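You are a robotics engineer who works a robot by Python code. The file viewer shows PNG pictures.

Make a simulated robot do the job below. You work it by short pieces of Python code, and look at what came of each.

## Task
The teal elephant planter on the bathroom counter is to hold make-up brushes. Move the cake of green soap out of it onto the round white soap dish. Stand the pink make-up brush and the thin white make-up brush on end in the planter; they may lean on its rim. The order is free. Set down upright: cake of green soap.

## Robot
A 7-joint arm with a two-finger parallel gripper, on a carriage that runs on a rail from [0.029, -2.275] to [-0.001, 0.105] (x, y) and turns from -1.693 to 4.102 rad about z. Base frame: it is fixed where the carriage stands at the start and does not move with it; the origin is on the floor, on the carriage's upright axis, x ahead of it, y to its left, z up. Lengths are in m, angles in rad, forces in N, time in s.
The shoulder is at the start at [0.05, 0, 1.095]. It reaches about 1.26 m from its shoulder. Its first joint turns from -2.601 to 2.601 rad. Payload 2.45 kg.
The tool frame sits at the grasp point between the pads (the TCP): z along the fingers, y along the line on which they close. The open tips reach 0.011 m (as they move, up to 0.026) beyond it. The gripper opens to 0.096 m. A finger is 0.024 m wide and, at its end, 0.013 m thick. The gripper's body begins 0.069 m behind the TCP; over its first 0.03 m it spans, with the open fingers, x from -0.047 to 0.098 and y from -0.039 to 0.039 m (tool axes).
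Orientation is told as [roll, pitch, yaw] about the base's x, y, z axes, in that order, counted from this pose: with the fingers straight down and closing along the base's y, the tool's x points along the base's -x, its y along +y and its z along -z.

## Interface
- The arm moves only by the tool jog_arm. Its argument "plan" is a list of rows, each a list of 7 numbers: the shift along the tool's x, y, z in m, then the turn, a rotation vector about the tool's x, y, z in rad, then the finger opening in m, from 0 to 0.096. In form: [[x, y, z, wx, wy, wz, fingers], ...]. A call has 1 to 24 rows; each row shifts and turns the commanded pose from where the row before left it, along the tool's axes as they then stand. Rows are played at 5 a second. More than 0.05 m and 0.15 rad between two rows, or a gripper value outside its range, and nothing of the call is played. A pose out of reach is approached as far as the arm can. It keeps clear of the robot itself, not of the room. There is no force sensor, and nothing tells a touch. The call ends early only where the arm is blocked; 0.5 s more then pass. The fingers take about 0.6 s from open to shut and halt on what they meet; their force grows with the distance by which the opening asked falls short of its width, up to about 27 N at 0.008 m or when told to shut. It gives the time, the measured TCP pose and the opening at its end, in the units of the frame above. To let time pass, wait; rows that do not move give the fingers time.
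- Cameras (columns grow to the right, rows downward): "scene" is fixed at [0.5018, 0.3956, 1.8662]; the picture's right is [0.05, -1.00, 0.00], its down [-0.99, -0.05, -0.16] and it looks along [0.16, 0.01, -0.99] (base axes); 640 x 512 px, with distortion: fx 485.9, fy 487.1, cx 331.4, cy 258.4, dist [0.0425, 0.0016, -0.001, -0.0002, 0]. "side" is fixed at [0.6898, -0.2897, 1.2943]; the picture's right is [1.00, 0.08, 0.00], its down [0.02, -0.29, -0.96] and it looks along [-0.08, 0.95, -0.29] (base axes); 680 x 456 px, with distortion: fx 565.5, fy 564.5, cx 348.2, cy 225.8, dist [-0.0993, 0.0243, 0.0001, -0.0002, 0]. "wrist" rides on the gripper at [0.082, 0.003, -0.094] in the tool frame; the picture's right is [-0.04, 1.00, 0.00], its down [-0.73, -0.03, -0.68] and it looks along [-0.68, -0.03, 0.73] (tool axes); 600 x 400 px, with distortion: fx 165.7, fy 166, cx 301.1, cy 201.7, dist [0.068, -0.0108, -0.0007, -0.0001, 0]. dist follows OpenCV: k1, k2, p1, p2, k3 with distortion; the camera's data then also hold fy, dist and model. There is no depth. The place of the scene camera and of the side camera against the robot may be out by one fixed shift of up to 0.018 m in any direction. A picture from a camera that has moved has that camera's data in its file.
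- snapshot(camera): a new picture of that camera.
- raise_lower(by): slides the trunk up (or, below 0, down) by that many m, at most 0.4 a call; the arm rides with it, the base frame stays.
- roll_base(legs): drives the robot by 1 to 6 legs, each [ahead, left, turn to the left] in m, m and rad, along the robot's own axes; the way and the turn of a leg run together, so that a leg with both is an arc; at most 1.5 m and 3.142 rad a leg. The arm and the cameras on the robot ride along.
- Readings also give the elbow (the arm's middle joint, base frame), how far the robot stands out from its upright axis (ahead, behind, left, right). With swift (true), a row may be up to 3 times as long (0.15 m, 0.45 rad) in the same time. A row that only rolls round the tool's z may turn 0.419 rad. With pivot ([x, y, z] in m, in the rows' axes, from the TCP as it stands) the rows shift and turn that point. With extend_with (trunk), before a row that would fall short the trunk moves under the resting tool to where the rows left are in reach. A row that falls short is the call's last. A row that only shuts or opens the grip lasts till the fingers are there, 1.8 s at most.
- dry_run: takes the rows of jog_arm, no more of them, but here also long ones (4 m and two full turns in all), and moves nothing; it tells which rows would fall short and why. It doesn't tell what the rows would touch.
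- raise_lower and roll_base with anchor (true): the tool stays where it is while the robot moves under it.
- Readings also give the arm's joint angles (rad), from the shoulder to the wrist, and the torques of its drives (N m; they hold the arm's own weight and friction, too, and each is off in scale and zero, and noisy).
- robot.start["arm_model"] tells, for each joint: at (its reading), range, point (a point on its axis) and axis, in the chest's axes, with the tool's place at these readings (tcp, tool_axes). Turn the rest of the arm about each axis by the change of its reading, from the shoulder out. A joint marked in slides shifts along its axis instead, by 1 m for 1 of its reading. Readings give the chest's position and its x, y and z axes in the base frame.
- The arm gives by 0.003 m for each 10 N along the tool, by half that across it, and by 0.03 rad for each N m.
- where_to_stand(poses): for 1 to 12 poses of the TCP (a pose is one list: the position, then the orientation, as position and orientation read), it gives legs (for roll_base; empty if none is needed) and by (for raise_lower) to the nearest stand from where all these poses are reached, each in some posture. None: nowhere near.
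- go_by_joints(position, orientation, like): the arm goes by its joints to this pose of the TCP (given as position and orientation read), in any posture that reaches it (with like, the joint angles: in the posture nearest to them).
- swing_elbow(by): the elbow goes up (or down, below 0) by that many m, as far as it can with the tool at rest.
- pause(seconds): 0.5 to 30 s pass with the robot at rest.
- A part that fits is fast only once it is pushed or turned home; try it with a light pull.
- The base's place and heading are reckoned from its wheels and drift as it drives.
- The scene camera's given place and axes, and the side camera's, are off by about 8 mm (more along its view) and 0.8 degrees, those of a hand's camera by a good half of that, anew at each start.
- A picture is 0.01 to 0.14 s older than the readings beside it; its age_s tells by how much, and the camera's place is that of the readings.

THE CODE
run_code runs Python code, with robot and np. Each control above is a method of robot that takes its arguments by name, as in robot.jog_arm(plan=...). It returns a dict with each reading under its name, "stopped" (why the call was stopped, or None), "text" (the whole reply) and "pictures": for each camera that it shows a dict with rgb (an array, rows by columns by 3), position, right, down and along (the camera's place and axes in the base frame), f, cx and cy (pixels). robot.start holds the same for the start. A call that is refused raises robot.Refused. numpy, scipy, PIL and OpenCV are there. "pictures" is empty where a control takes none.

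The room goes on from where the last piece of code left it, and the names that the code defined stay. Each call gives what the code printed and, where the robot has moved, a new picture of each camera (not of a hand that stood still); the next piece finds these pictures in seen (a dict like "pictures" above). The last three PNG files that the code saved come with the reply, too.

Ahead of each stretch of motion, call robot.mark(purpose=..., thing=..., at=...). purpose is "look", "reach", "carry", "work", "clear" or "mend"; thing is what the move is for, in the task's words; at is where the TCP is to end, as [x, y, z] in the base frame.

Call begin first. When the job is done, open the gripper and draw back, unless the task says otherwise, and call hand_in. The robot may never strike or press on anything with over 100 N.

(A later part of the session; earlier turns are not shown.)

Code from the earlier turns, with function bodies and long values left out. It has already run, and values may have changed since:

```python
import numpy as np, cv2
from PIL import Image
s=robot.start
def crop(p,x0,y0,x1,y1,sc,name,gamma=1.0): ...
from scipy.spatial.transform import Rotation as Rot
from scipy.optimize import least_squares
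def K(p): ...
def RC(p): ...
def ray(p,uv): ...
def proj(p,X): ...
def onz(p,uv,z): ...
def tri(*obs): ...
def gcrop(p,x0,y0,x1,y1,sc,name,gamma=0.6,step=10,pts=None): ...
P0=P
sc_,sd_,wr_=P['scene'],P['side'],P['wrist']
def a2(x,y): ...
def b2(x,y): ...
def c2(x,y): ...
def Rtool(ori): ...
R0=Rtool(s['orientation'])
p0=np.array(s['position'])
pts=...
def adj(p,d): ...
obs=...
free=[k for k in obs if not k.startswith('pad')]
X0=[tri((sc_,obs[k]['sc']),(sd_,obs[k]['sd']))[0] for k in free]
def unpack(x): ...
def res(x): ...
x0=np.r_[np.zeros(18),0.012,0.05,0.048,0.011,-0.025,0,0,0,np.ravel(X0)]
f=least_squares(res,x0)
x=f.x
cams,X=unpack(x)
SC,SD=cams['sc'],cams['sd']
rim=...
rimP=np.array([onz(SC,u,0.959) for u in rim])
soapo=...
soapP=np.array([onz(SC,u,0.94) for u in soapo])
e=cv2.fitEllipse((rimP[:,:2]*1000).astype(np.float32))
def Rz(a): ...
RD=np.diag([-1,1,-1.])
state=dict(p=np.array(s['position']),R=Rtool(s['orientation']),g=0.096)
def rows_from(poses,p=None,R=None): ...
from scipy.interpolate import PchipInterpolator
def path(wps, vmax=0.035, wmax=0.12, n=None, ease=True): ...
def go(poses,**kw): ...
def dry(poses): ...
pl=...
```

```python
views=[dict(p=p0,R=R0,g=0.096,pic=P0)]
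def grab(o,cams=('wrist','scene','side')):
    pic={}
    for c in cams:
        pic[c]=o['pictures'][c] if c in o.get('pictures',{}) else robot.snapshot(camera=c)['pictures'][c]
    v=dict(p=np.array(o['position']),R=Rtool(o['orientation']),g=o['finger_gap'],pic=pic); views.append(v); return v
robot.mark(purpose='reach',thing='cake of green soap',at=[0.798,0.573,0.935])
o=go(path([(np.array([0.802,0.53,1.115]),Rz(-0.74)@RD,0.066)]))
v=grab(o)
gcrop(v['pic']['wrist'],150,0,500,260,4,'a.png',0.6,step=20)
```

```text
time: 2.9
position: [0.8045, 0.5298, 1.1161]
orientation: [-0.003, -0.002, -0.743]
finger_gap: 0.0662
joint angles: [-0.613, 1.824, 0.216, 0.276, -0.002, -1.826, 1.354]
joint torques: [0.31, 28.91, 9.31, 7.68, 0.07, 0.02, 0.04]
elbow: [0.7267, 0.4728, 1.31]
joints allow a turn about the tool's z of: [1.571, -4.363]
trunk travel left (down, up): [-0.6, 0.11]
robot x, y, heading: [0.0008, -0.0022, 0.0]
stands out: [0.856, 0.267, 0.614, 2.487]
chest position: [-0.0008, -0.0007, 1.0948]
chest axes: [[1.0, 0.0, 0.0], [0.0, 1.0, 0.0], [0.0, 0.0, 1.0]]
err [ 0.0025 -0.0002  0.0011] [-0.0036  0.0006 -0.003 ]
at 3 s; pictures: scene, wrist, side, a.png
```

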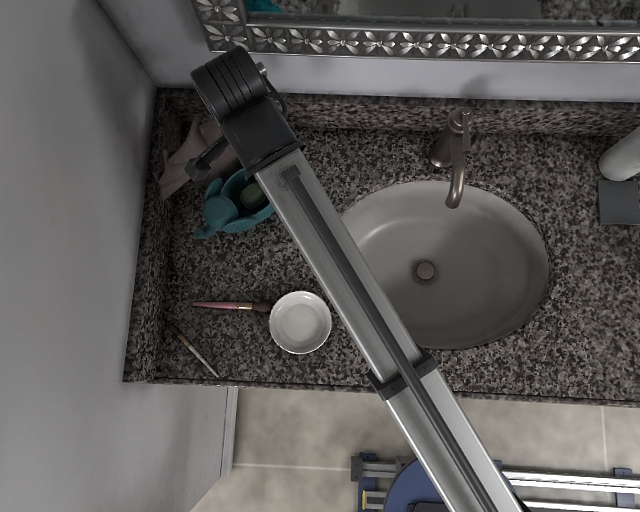

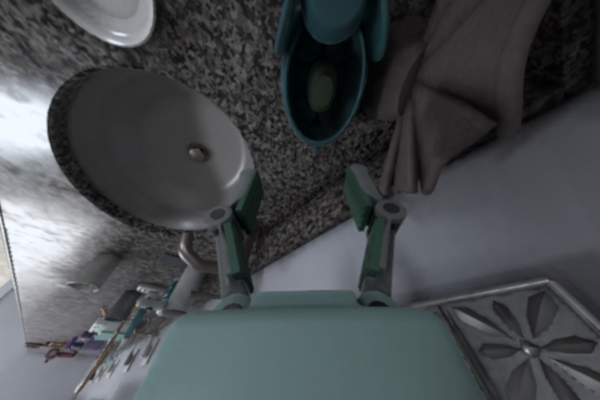

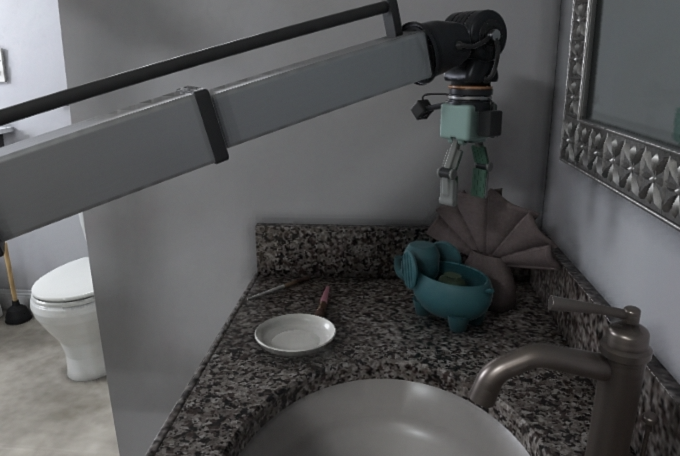

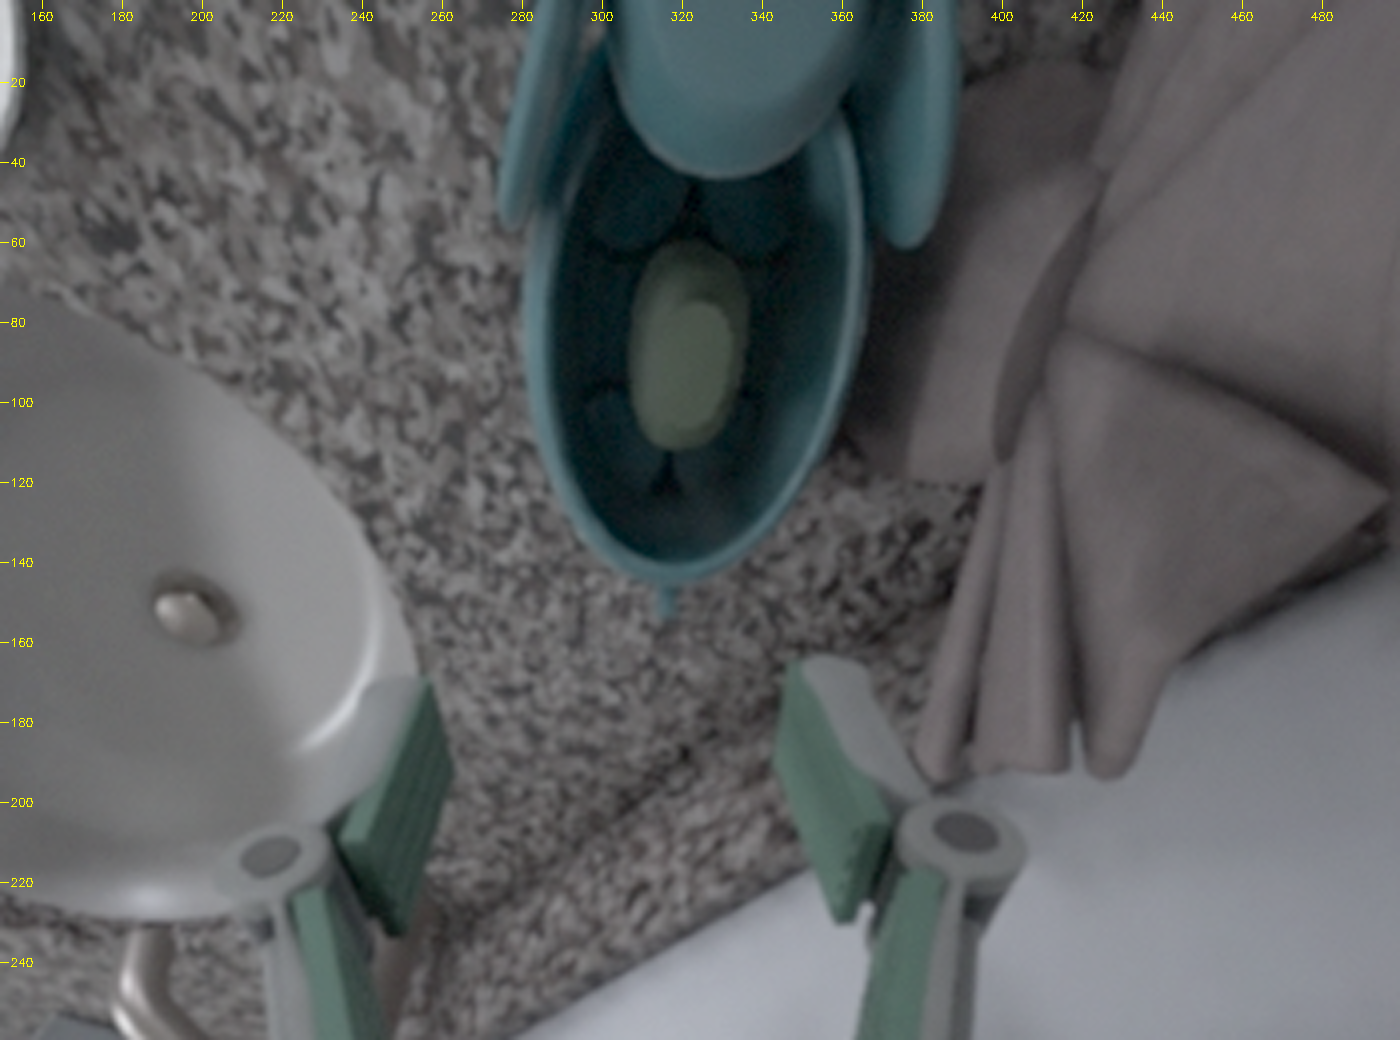

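```python
# nominal hand-eye from the given camera data
def he(v):
    w=v['pic']['wrist']; return v['R'].T@(w['position']-v['p']), v['R'].T@RC(w).T
for v in views: print(he(v)[0],Rot.from_matrix(he(v)[1]).as_rotvec())
HEp=np.mean([he(v)[0] for v in views],0); HER=Rot.from_matrix([he(v)[1] for v in views]).mean().as_matrix()
def wcam(v,d,dv=np.zeros(6)):
    q=dict(v['pic']['wrist']); Rt=Rot.from_rotvec(dv[3:]).as_matrix()@v['R']
    R=Rt@Rot.from_rotvec(d[3:]).as_matrix()@HER
    q['position']=v['p']+dv[:3]+Rt@(HEp+d[:3]); q['right'],q['down'],q['along']=R[:,0],R[:,1],R[:,2]; return q
def rect(p,z,x0,x1,y0,y1,r=0.001,rgb=None):
    xs=np.arange(x1,x0,-r); ys=np.arange(y1,y0,-r)
    XX,YY=np.meshgrid(xs,ys,indexing='ij'); G=np.c_[XX.ravel(),YY.ravel(),np.full(XX.size,z)]
    c=(G-p['position'])@RC(p).T; bad=(c[:,2]<0.01)|(np.hypot(c[:,0],c[:,1])>2.15*c[:,2])
    a=c[:,0]/c[:,2];b=c[:,1]/c[:,2];r2=a*a+b*b;k1,k2,p1,p2,k3=p['dist'];f_=1+k1*r2+k2*r2**2+k3*r2**3
    u=p['f']*(a*f_+2*p1*a*b+p2*(r2+2*a*a))+p['cx']; w=p['fy']*(b*f_+p1*(r2+2*b*b)+2*p2*a*b)+p['cy']
    u[bad]=-10
    im=cv2.remap(p['rgb'] if rgb is None else rgb,u.reshape(XX.shape).astype(np.float32),w.reshape(XX.shape).astype(np.float32),cv2.INTER_CUBIC)
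    return im,xs,ys
def gam(im,g=0.6): return (255*(im/255.)**g).astype(np.uint8)
dW=np.r_[R0.T@x[12:15],R0.T@x[15:18]]
B=(0.42,1.0,0.05,0.76)
ims=[rect(c,0.88,*B)[0] for c in (SC,SD,wcam(views[0],dW),wcam(views[1],dW))]
Image.fromarray(gam(np.vstack([np.hstack(ims[:2]),np.hstack(ims[2:])]))).save('a.png')
```

```text
[ 0.0826  0.0035 -0.0956] [-0.5738 -0.5985  1.5282]
[ 0.0819  0.0024 -0.0943] [-0.574  -0.5965  1.527 ]
at 3 s; pictures: a.png
```

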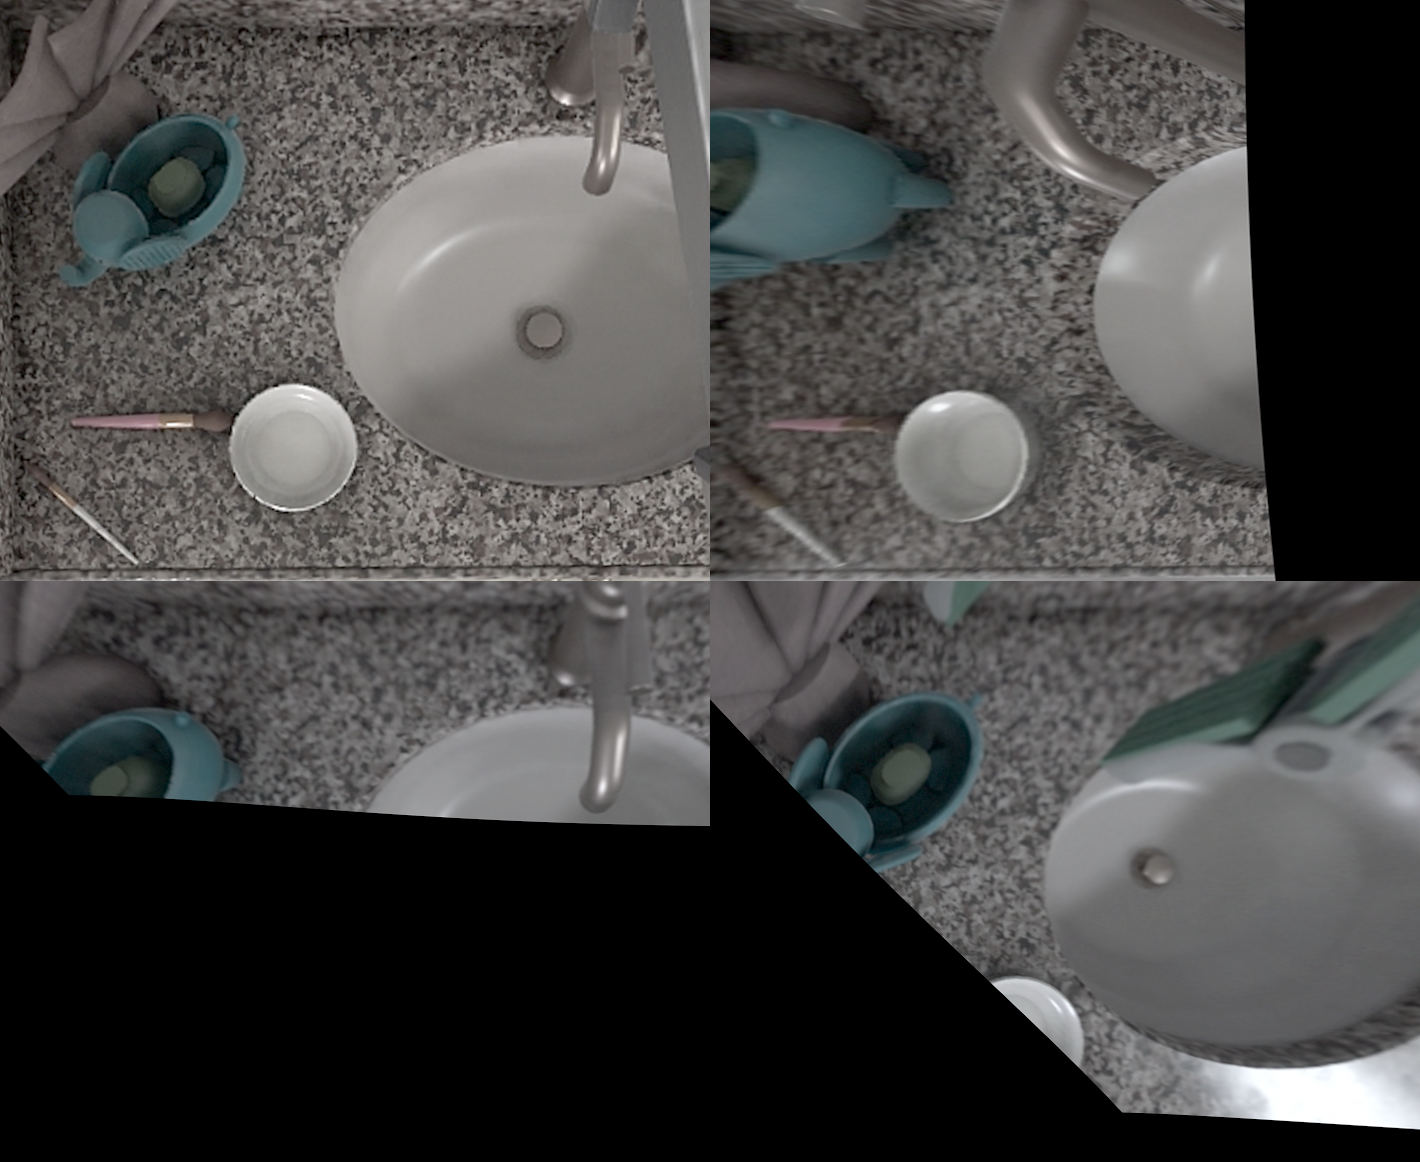

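```python
HEp=np.array([0.0822,0.003,-0.0945])
def hp(im):
    g=cv2.cvtColor(im,cv2.COLOR_RGB2GRAY).astype(np.float32); g=np.log(g+8)
    return cv2.GaussianBlur(g,(0,0),1.5)-cv2.GaussianBlur(g,(0,0),7)
def counter_ok(X,Y):
    if X<0.44 or X>0.975 or Y>0.725: return False
    if ((X-0.69)/0.195)**2+((Y-0.18)/0.265)**2<1: return False
    if np.hypot(X-0.552,Y-0.467)<0.082: return False
    if X>0.70 and Y>0.495: return False
    return True
def matches(ref,c,z,B=(0.42,1.0,-0.1,0.76),h=18,sr=14,thr=0.62,st=18):
    a,xs,ys=rect(ref,z,*B); b=rect(c,z,*B)[0]; A,Bb=hp(a),hp(b); out=[]
    valid=b.sum(2)>0
    for i in range(h+sr,len(xs)-h-sr,st):
        for j in range(h+sr,len(ys)-h-sr,st):
            if not counter_ok(xs[i],ys[j]): continue
            if not valid[i-h-4:i+h+5,j-h-4:j+h+5].all(): continue
            m=cv2.matchTemplate(A[i-h-sr:i+h+sr+1,j-h-sr:j+h+sr+1],Bb[i-h:i+h+1,j-h:j+h+1],cv2.TM_CCOEFF_NORMED)
            k,l=np.unravel_index(m.argmax(),m.shape)
            if m[k,l]<thr or k in(0,2*sr) or l in(0,2*sr): continue
            dk=.5*(m[k-1,l]-m[k+1,l])/(m[k-1,l]-2*m[k,l]+m[k+1,l]); dl=.5*(m[k,l-1]-m[k,l+1])/(m[k,l-1]-2*m[k,l]+m[k,l+1])
            Xa=np.array([xs[i]-(k+dk-sr)*.001,ys[j]-(l+dl-sr)*.001,z]); Xb=np.array([xs[i],ys[j],z])
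            out.append(np.r_[proj(ref,Xa)[0],proj(c,Xb)[0],(Xa-Xb)[:2]])
    return np.array(out).reshape(-1,6)
SC=dict(SC); 
M={'sd':matches(SC,SD,0.88)}
SCb=dict(SC); SCb['rgb']=sc_['rgb']
for i,v in enumerate(views): M[i]=matches(SC,wcam(v,dW),0.88)
for k,m in M.items(): print(k,len(m),np.median(m[:,4:],0),m[:,4:].std(0))
def norm_pts(p,uv): return cv2.undistortPointsIter(np.array(uv,float).reshape(-1,1,2),K(p),np.array(p['dist'],float),None,None,(3,100,1e-9))[:,0]
def onz_many(p,uv,z):
    n=norm_pts(p,uv); d=np.c_[n,np.ones(len(n))]@RC(p); return p['position']+d*((z-p['position'][2])/d[:,2:3])
def w2(x,y): return (150+x/4-.5,y/4-.5)
obs2={k:{(0 if c=='wr' else c):uv for c,uv in o_.items()} for k,o_ in obs.items()}
obs2['tail'][1]=w2(667,607); obs2['soap'][1]=w2(700,364)
def BA():
    nv=len(views); fr=[k for k in obs2 if not k.startswith('pad')]
    def up(x):
        cams={'sc':adj(sc_,x[0:6]),'sd':adj(sd_,x[6:12])}
        for i,v in enumerate(views): cams[i]=wcam(v,x[12:18],x[27+6*i:33+6*i])
        b=27+6*nv; X={k:x[b+3*i:b+3+3*i] for i,k in enumerate(fr)}
        hw,yt,yb,zt,zb=x[18:23]; Rt=Rot.from_rotvec(x[30:33]).as_matrix()@R0
        for nm,sg in (('R',1),('L',-1)):
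            for t,v in (('n',(hw,sg*yt,zt)),('f',(-hw,sg*yt,zt)),('bn',(hw,sg*yb,zb)),('bf',(-hw,sg*yb,zb))): X['pad'+nm+t]=p0+x[27:30]+Rt@np.array(v)
        return cams,X
    def rs(x):
        cams,X=up(x); r=[]
        for k,o in obs2.items():
            for c,uv in o.items(): r+=list((proj(cams[c],X[k])[0]-uv)/0.8)
        for k,m in M.items():
            if len(m): r+=list(((onz_many(cams['sc'],m[:,:2],x[26])-onz_many(cams[k],m[:,2:4],x[26]))[:,:2]/0.001).ravel())
        sh=x[23:26]
        r+=list((x[0:3]-sh)/0.007)+list(x[3:6]/0.01)+list((x[6:9]-sh)/0.007)+list(x[9:12]/0.01)+list(x[12:15]/0.003)+list(x[15:18]/0.006)+list(sh/0.008)
        r+=[(x[18]-0.0115)/0.001,(x[21]-0.011)/0.001]
        for i in range(nv): r+=list(x[27+6*i:30+6*i]/0.0008)+list(x[30+6*i:33+6*i]/0.002)
        return np.array(r)
    def ini(k):
        return X[k] if k in X else np.array([0.7,0.6,0.9])
    x0=np.r_[x[:12],dW,x[18:26],0.88,np.zeros(6*nv),np.ravel([ini(k) for k in fr])]
    f=least_squares(rs,x0,loss='soft_l1'); cams,XX=up(f.x)
    print('cost',f.cost,len(f.fun)); print(f.x[:6],f.x[6:12],f.x[12:18],f.x[18:27],f.x[27:27+6*nv].reshape(-1,6),sep='\n')
    for k in fr: print(k,XX[k],{c:(proj(cams[c],XX[k])[0]-uv).round(1).tolist() for c,uv in obs2[k].items()})
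    return f.x,cams,XX
xb,cams,X=BA(); SC,SD=cams['sc'],cams['sd']; dW=xb[12:18]; ZC=xb[26]
```

```text
sd 258 [0.0005 0.002 ] [0.0008 0.0024]
0 147 [-0.0018  0.0015] [0.0009 0.0009]
1 155 [-0.0004  0.0018] [0.001  0.0013]
cost 117.40125575134097 1227
[ 0.0038 -0.0123 -0.0011  0.0141 -0.0186  0.0082]
[ 0.005  -0.0156  0.0046  0.0047 -0.0009 -0.0009]
[-0.0047 -0.001   0.0053 -0.0021  0.0023  0.0051]
[ 0.0115  0.0493  0.0503  0.0107 -0.0325  0.0032 -0.0111  0.0012  0.8779]
[[-0.001   0.0002  0.0004 -0.0005 -0.0013 -0.0005]
 [ 0.0009 -0.0002 -0.0004  0.0007  0.0014  0.0013]]
wt [0.4385 0.6166 0.8798] {'sc': [0.0, 0.1], 'sd': [0.1, -0.0]}
wf [0.495  0.6783 0.8831] {'sc': [-0.1, -1.0], 'sd': [-0.9, 0.1]}
pe [0.5779 0.683  0.8836] {'sc': [-0.0, -0.1], 'sd': [-0.1, 0.0]}
dish [0.5535 0.4614 0.8991] {'sc': [-0.0, -0.1], 'sd': [-0.1, 0.0]}
tail [0.8517 0.5146 0.9543] {'sc': [-0.1, -0.4], 'sd': [-0.5, 0.0], 0: [-0.0, 0.3], 1: [-0.3, -0.1]}
soap [0.7988 0.5735 0.9558] {'sc': [-1.4, -0.2], 'sd': [0.2, 0.3], 0: [0.1, 0.2], 1: [-0.9, 0.0]}
trunk [0.7094 0.6662 0.9521] {'sc': [0.0, 0.2], 'sd': [0.2, -0.0]}
head [0.7485 0.6227 0.9916] {'sc': [0.0, -0.9], 'sd': [-0.7, 0.1]}
cornerTop [0.4283 0.7576 0.9811] {'sc': [0.1, 0.4], 'sd': [0.5, -0.0]}
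at 3 s; pictures: none, as the robot has not moved
```

```python
W1=cams[1]
gcrop(W1,265,20,385,160,8,'a.png',0.45)
rimP=np.array([onz(SC,u,0.958) for u in rim]); print(cv2.fitEllipse((rimP[:,:2]*1000).astype(np.float32)))
im=np.hstack([rect(c,0.957,0.68,0.88,0.48,0.68,r=0.0003)[0] for c in (SC,W1)])
Image.fromarray(gam(im,0.45)).save('b.png')
```

```text
((798.2877197265625, 571.2883911132812), (93.20511627197266, 119.67279052734375), 44.064796447753906)
at 3 s; pictures: a.png, b.png
```

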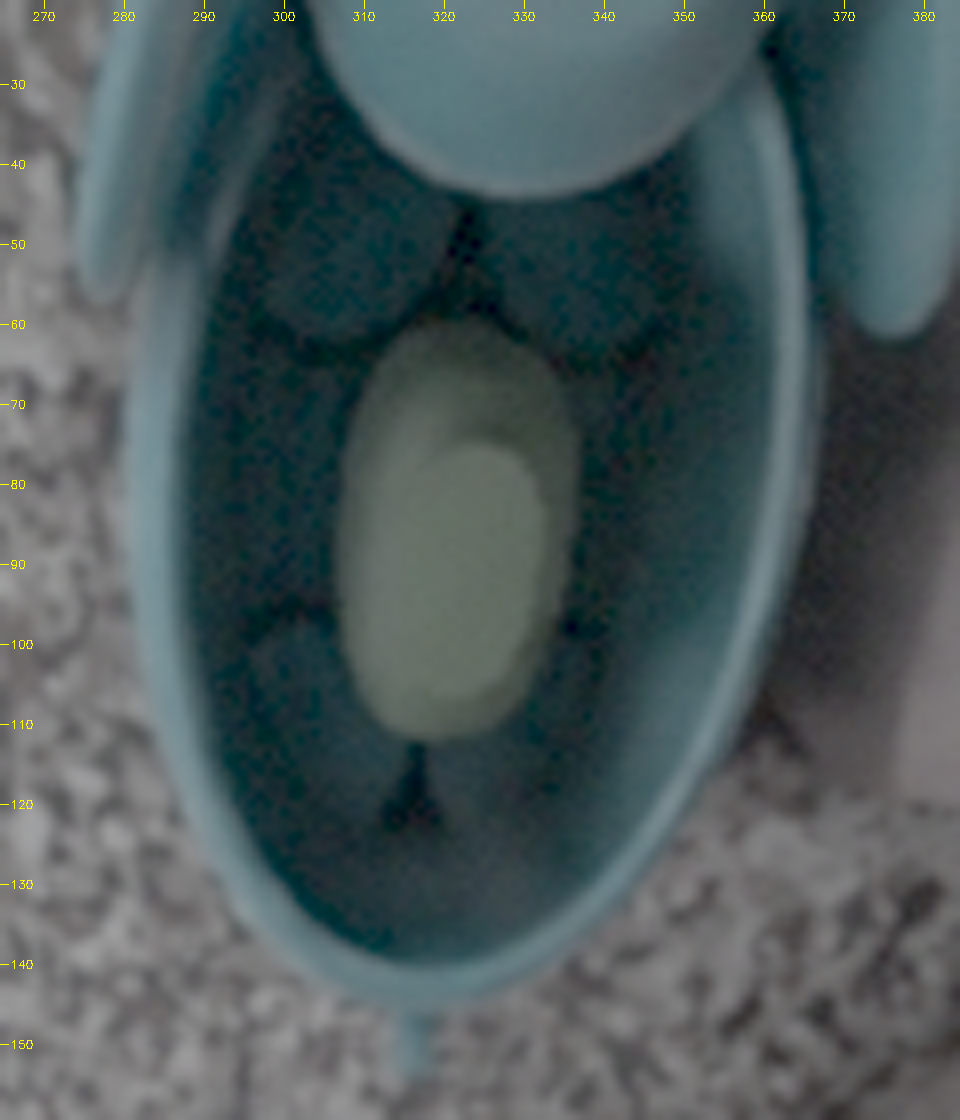

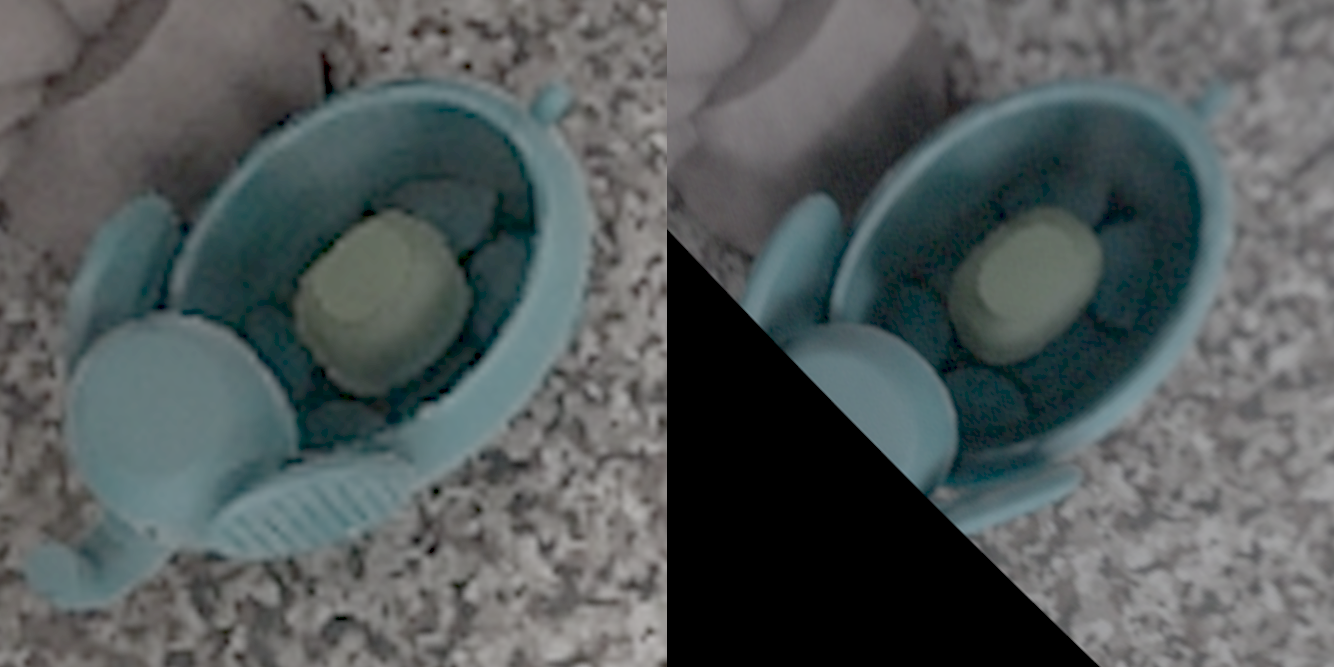

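```python
sil=[(SC,[(239.5,195),(241,190),(252,182),(257,181.7),(261,185),(265,190),(266.3,195),(264,200),(258,205),(251,208.3),(246,207),(241.5,201)]),
(W1,[(322,59.3),(315,62),(310,68),(307.3,77),(306.3,88),(307,100),(309.5,107),(314,111.3),(319,112.3),(325,111),(330,106),(333.5,98),(336.3,87),(337,77),(335,68),(329,62)]),
(SD,[(438,279),(440,276),(443,274),(463,278.5),(465.5,282),(466.5,284.5)]),
(cams[0],[(526,25),(526.5,33),(531,38),(538,37),(546,32)])]
def sres(q):
    c=q[:3];ax=q[3:6];R=Rz(q[6]);n1,n2=q[7:9];r=[]
    for p,uvs in sil:
        for uv in uvs:
            o,d=ray(p,uv); t0=(c-o)@d; t=t0+np.linspace(-.04,.04,400)
            L=np.abs(((o+t[:,None]*d-c)@R)/ax)
            F=((L[:,0]**n1+L[:,1]**n1)**(n2/n1)+L[:,2]**n2)**(1/n2)
            r.append((F.min()-1)*0.02/0.0007)
    return np.r_[r,(n1-2.6)/.5,(n2-2.6)/.5,(c[2]+ax[2]-0.954)/.002]
f=least_squares(sres,[0.798,0.572,0.93,0.026,0.019,0.024,-0.82,2.6,2.6],x_scale=[.001]*6+[.05,.2,.2]); print(f.x,f.cost,f.fun.round(1))
SOAP=f.x
# leg tops / notch
print(tri((SC,(272,183.5)),(W1,(316,119))))
```

```text
[ 0.7967  0.5712  0.9369  0.0255  0.0205  0.0168 -0.8411  2.7043  2.9536] 91.75070941889898 [-1.9 -1.  -0.2  0.8  0.1  1.4  2.9  3.5  3.3  3.1  1.5 -1.2  1.8 -0.  -1.8 -3.2 -3.6 -3.4 -1.4  1.1  1.8  1.2 -0.2 -0.6  0.4  0.3  0.2  0.4 -3.
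 -1.   0.8  0.6  0.1  0.8 -6.9 -4.3  0.6  1.3 -0.8  0.2  0.7 -0.1]
(array([0.8303, 0.5381, 0.9073]), [0.0012, 0.0012])
at 3 s; pictures: none, as the robot has not moved
```

```python
state['p']=np.array(o['position'])*0.5+state['p']*0.5
o=go(path([(np.array([0.7975,0.568,1.06]),Rz(-0.82)@RD,0.059),(np.array([0.7975,0.572,1.005]),Rz(-0.83)@RD,0.058)],vmax=0.03))
v=grab(o); W2=wcam(v,dW)
gcrop(W2,210,40,400,240,6,'a.png',0.45)
gcrop(v['pic']['side'],385,180,515,340,7,'b.png',0.5)
```

```text
time: 5.0
position: [0.7942, 0.5704, 1.0045]
orientation: [-0.007, -0.001, -0.833]
finger_gap: 0.0585
joint angles: [-0.654, 1.705, 0.216, 0.272, -0.003, -1.712, 1.487]
joint torques: [0.63, 29.97, 4.82, 3.83, 0.05, 0.05, -0.03]
elbow: [0.7178, 0.5134, 1.2071]
joints allow a turn about the tool's z of: [1.396, -4.363]
trunk travel left (down, up): [-0.6, 0.11]
robot x, y, heading: [0.0008, -0.0022, 0.0]
stands out: [0.848, 0.267, 0.662, 2.487]
chest position: [-0.0008, -0.0007, 1.0948]
chest axes: [[1.0, 0.0, 0.0], [0.0, 1.0, 0.0], [0.0, 0.0, 1.0]]
err [-0.0033 -0.0016 -0.0005] [-0.0055  0.0045 -0.003 ]
at 5 s; pictures: scene, wrist, side, a.png, b.png
```

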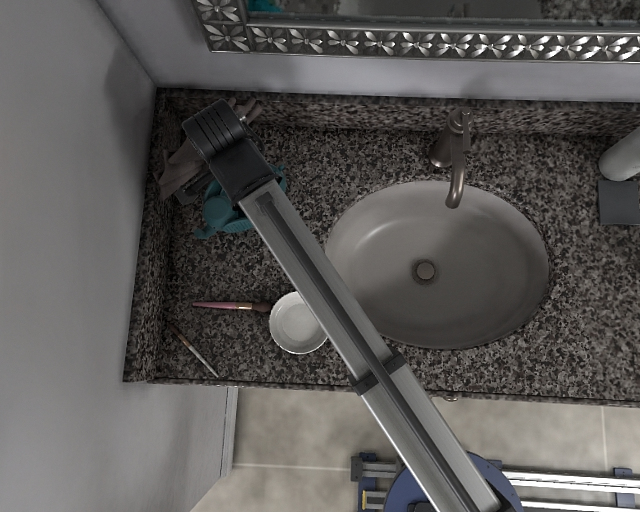

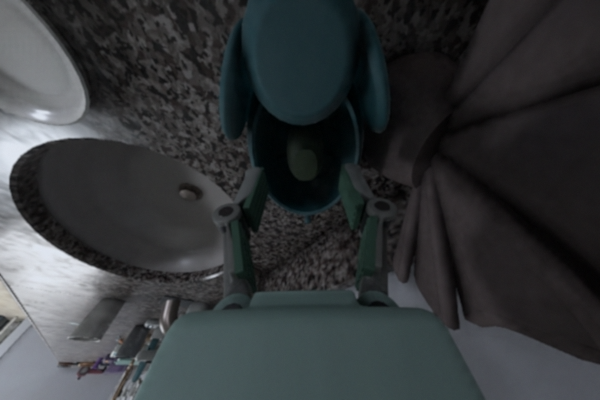

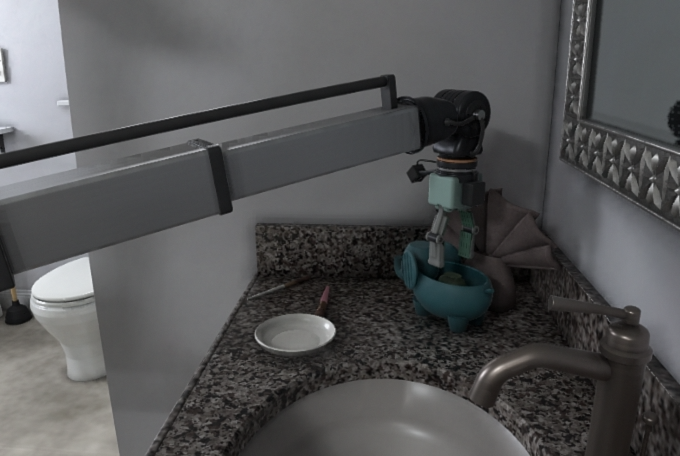

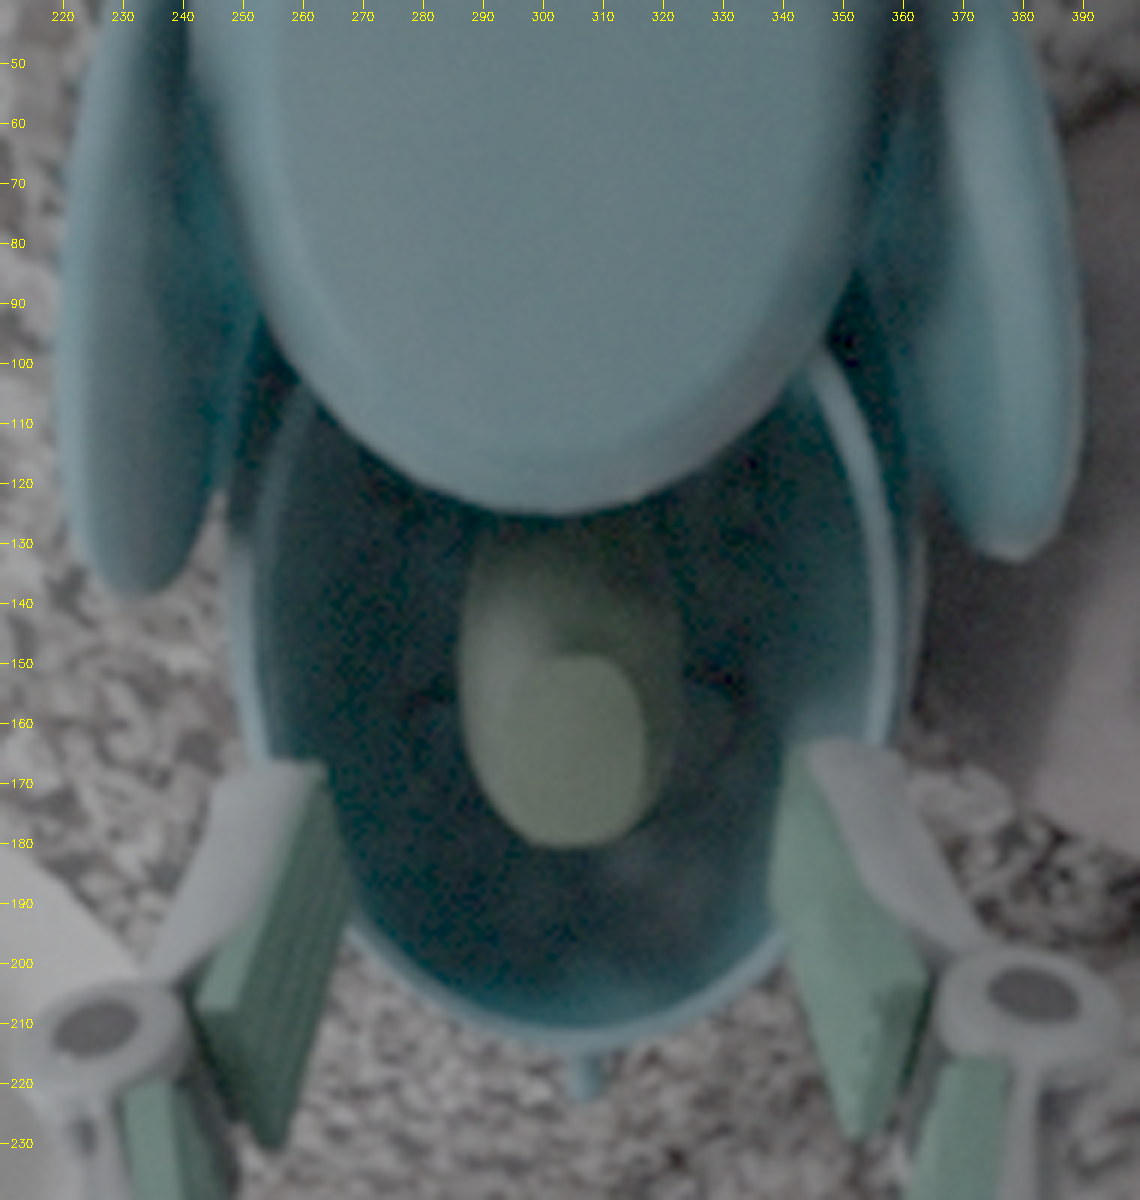

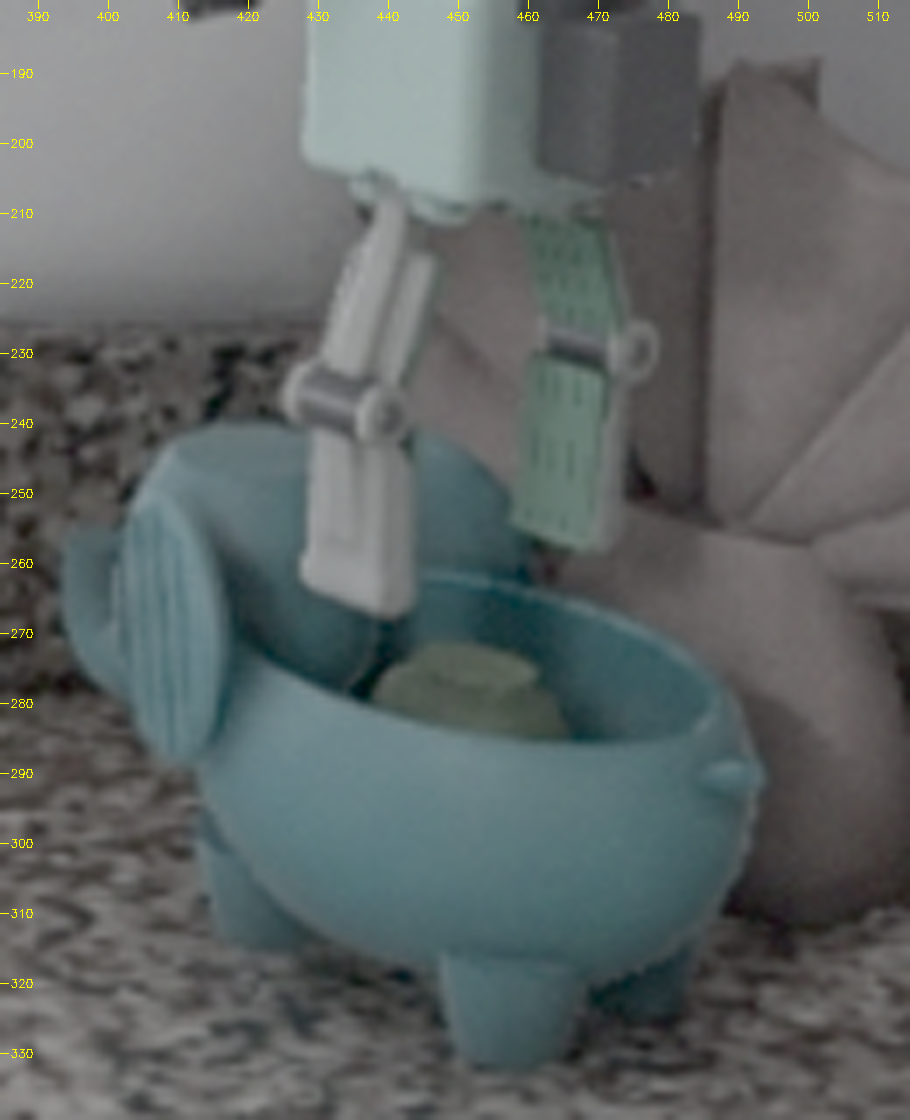

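```python
AM=s['arm_model']
def fk(o):
    q=np.array(o['joint angles']); R=np.eye(3); t=np.zeros(3)
    for a0,pt,ax,sl,a in zip(AM['at'],AM['point'],AM['axis'],AM['slides'],q):
        ax=np.array(ax)/np.linalg.norm(ax); pt=np.array(pt)
        if sl: Ri,ti=np.eye(3),ax*(a-a0)
        else: Ri=Rot.from_rotvec(ax*(a-a0)).as_matrix(); ti=pt-Ri@pt
        t=t+R@ti; R=R@Ri
    C=np.array(o['chest axes']).T
    return np.array(o['chest position'])+C@(R@AM['tcp']+t), C@R@np.array(AM['tool_axes']).T
print(fk(o)[0],o['position'],Rot.from_matrix(fk(o)[1]@RD).as_euler('xyz'))
w=v['pic']['wrist']; print('from cam',w['position']-(RC(w).T@HER.T)@HEp)
M[2]=matches(SC,W2,ZC); print(len(M[2]),np.median(M[2][:,4:],0))
obs2['tail'][2]=(307,220); obs2['soap'][2]=(304,163.5)
xb,cams,X=BA(); SC,SD=cams['sc'],cams['sd']; dW=xb[12:18]; ZC=xb[26]; W1,W2=cams[1],cams[2]
sil[0]=(SC,sil[0][1]); sil[1]=(W1,sil[1][1]); sil[2]=(SD,[(438,279),(440,276),(463,278.5),(465.5,282),(466.5,284.5)]); sil[3]=(cams[0],sil[3][1])
sil.append((W2,[(288.5,131),(286.3,142),(286,152),(287.5,164),(291,173),(318.5,173),(322,164),(323.5,152),(322.5,140),(319,130)]))
f=least_squares(sres,SOAP,x_scale=[.001]*6+[.05,.2,.2]); print(f.x,f.cost,f.fun.round(1)); SOAP=f.x
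pv=v['p']+xb[39:42]
for nm,a,b in [('Rn',(340.5,163.5),(458,255)),('Rf',(337.8,188),(468.5,258))]:
    Xp,e=tri((W2,a),(SD,b)); print(nm,v['R'].T@(Xp-pv),e)
def on_toolx(W,uv,xv,p,R):
    o_,d=ray(W,uv); o_=R.T@(o_-p); d=R.T@d; return o_+d*(xv-o_[0])/d[0]
for nm,a,xv in [('Rn',(340.5,163.5),.0115),('Rf',(337.8,188),-.0115),('Ln',(263.5,167),.0115),('Lf',(268,190),-.0115),('Rbn',(356,204),.0115),('Lbn',(249,208),.0115)]:
    print(nm,on_toolx(W2,a,xv,pv,v['R']))
print('soap in tool',v['R'].T@(SOAP[:3]-pv))
```

```text
[0.794  0.5695 1.0051] [0.7942, 0.5704, 1.0045] [-0.0072 -0.0024 -0.8333]
from cam [0.7963 0.571  1.0053]
114 [0.0018 0.0018]
cost 133.93591412996523 1465
[ 0.0037 -0.0135 -0.0026  0.0143 -0.0186  0.0098]
[ 0.0057 -0.015   0.0041  0.0047 -0.0009  0.0006]
[-0.0048 -0.0012  0.0055 -0.0027  0.0024  0.0034]
[ 0.0114  0.0492  0.0503  0.0107 -0.0325  0.0034 -0.0115  0.0005  0.8782]
[[-0.0016  0.0001  0.0001 -0.0009 -0.0016 -0.0006]
 [ 0.0002 -0.0009 -0.0005  0.0003  0.002   0.001 ]
 [ 0.0007  0.0009  0.0004  0.0008 -0.0005  0.0006]]
wt [0.4382 0.6151 0.8801] {'sc': [0.0, 0.1], 'sd': [0.1, -0.0]}
wf [0.4945 0.6768 0.8834] {'sc': [-0.1, -1.0], 'sd': [-0.9, 0.1]}
pe [0.5772 0.6816 0.884 ] {'sc': [-0.0, -0.1], 'sd': [-0.1, 0.0]}
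dish [0.5533 0.4604 0.8994] {'sc': [-0.0, -0.1], 'sd': [-0.1, 0.0]}
tail [0.8508 0.5135 0.9552] {'sc': [0.0, -0.5], 'sd': [-0.4, -0.3], 0: [0.0, 0.4], 1: [-0.5, 0.2], 2: [-0.0, -0.7]}
soap [0.7974 0.5718 0.9562] {'sc': [-1.0, 0.0], 'sd': [-0.0, 0.4], 0: [0.0, -0.3], 1: [-1.7, 0.3], 2: [1.2, 0.2]}
trunk [0.7085 0.665  0.9523] {'sc': [0.0, 0.2], 'sd': [0.2, -0.0]}
head [0.7476 0.6216 0.9917] {'sc': [0.0, -0.9], 'sd': [-0.7, 0.1]}
cornerTop [0.4278 0.7559 0.9812] {'sc': [0.1, 0.4], 'sd': [0.5, -0.0]}
[ 0.7966  0.571   0.9341  0.0255  0.0193  0.0195 -0.856   2.7339  3.2833] 114.65679902825819 [-2.1 -0.9  0.1  0.8  0.2  1.7  3.   3.7  3.6  3.1  1.2 -1.4  1.4 -0.  -0.5 -0.7 -1.  -1.3 -0.3  1.5  2.   1.2  0.1 -0.2  0.7  0.3 -0.  -0.  -1.9
 -0.7  0.6  0.2  0.8 -9.9 -5.4  0.6  1.5 -0.5 -0.6 -2.1 -2.4 -2.6 -1.8 -0.  -0.1  0.2 -0.  -0.   0.3  1.4 -0.2]
Rn [0.0118 0.0293 0.0236] [0.0002, 0.0002]
Rf [-0.0109  0.0296  0.0226] [0.0002, 0.0002]
Rn [0.0115 0.0293 0.0243]
Rf [-0.0115  0.0297  0.0236]
Ln [ 0.0115 -0.0297  0.0236]
Lf [-0.0115 -0.0305  0.0243]
Rbn [ 0.0115  0.0301 -0.0206]
Lbn [ 0.0115 -0.0307 -0.0211]
soap in tool [-0.0013  0.0016  0.0707]
at 5 s; pictures: none, as the robot has not moved
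```

```python
bs=[(SD,[(414,292),(418,300),(424,307),(432,312),(441,315.5),(474,319),(482,314.5),(488,307),(492,298),(492.5,286),(490,280)]),
(SC,[(283.5,175),(286,184),(285,193),(281.5,202),(275,211),(266,218),(258,222.5)]),
(cams[0],[(499,0),(490,14),(481,28),(474,42),(471,55),(473,66),(490,76),(505,75.5),(518,72.5)]),
(W1,[(280.3,75),(280.5,90),(283,105),(367.5,62),(366.5,80)]),(W2,[(363.5,135),(362,152),(247.5,140)])]
def bres(q):
    c=q[:3];ax=q[3:6];R=Rz(q[6]);n2=q[7];r=[]
    for p,uvs in bs:
        for uv in uvs:
            o,d=ray(p,uv); t0=(c-o)@d; t=t0+np.linspace(-.08,.08,600)
            L=np.abs(((o+t[:,None]*d-c)@R)/ax)
            F=((L[:,0]**2+L[:,1]**2)**(n2/2)+L[:,2]**n2)**(1/n2)
            r.append((F.min()-1)*0.05/0.001)
    return np.r_[r,(n2-2)/.3]
f=least_squares(bres,[0.797,0.571,0.94,0.068,0.052,0.045,-0.82,2.],x_scale=[.001]*6+[.05,.2]); print(f.x,f.fun.round(1)); BODY=f.x
rimW=[(253,150),(254,135),(257,118),(261,107),(269,192),(283,204.5),(303,210),(323,206),(337,195),(355.5,150),(355,135),(352,117),(346,103)]
rp=np.array([onz(W2,u,0.958) for u in rimW]); print(cv2.fitEllipse((rp[:,:2]*1000).astype(np.float32)))
rimP=np.array([onz(SC,u,0.958) for u in rim]); print(cv2.fitEllipse((rimP[:,:2]*1000).astype(np.float32)))
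for z in (0.95,0.94,0.93,0.925,0.92,0.915,0.91,0.905):
    k=(1-abs((z-BODY[2])/(BODY[5]-.004))**BODY[7]); print(z,(BODY[3:5]-.004)*max(k,0)**(1/BODY[7]))
```

```text
[ 0.7983  0.571   0.9336  0.0731  0.0548  0.046  -0.8377  2.342 ] [ 0.2  0.1  0.5 -0.3 -1.1  1.1 -0.1 -1.3 -0.4  0.5  0.1  0.4  0.5  0.2  0.2  0.4 -0.2  0.4  1.9 -0.1 -0.4 -0.2 -0.5 -0.6  0.3  0.4  0.4 -0.2 -0.5
 -1.1 -0.3  0.3 -0.1 -0.3 -0.3  1.1]
((795.59228515625, 572.6181030273438), (89.2723388671875, 123.52715301513672), 41.14085388183594)
((797.4693603515625, 570.466796875), (93.0586929321289, 119.4761734008789), 44.146663665771484)
0.95 [0.0657 0.0483]
0.94 [0.0687 0.0505]
0.93 [0.069  0.0507]
0.925 [0.0683 0.0502]
0.92 [0.0669 0.0492]
0.915 [0.0645 0.0474]
0.91 [0.0607 0.0446]
0.905 [0.0552 0.0406]
at 5 s; pictures: none, as the robot has not moved
```

```python
def sync(o,wt=None):
    pf,Rf=fk(o); state['p']=(np.array(o['position'])*2+pf)/3; state['R']=Rot.from_matrix([Rtool(o['orientation']),Rf]).mean().as_matrix()
sync(o); state['p']=np.array([0.795,0.571,1.005])
Rs=Rz(-0.84)@RD
pl=path([(np.array([0.7968,0.5713,0.985]),Rs,0.053),(np.array([0.7968,0.5713,0.946]),Rs,0.053)],vmax=0.02)
o=go(pl)
v=grab(o)
gcrop(v['pic']['wrist'],210,80,400,280,6,'a.png',0.45)
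gcrop(v['pic']['side'],385,200,515,340,7,'b.png',0.5)
```

```text
time: 6.6
position: [0.7963, 0.574, 0.9508]
orientation: [0.005, -0.002, -0.832]
finger_gap: 0.0518
joint angles: [-0.656, 1.646, 0.215, 0.269, -0.002, -1.642, 1.489]
joint torques: [0.67, 21.02, 0.34, 0.1, 0.14, -0.27, -0.02]
elbow: [0.7157, 0.5117, 1.1577]
joints allow a turn about the tool's z of: [1.396, -4.363]
trunk travel left (down, up): [-0.6, 0.11]
robot x, y, heading: [0.0008, -0.0022, 0.0]
stands out: [0.847, 0.267, 0.663, 2.487]
chest position: [-0.0013, -0.0011, 1.0948]
chest axes: [[1.0, 0.0, 0.0005], [0.0, 1.0, 0.0004], [-0.0005, -0.0004, 1.0]]
err [-0.0005  0.0027  0.0048] [ 0.0019 -0.0051  0.008 ]
at 7 s; pictures: scene, wrist, side, a.png, b.png
```

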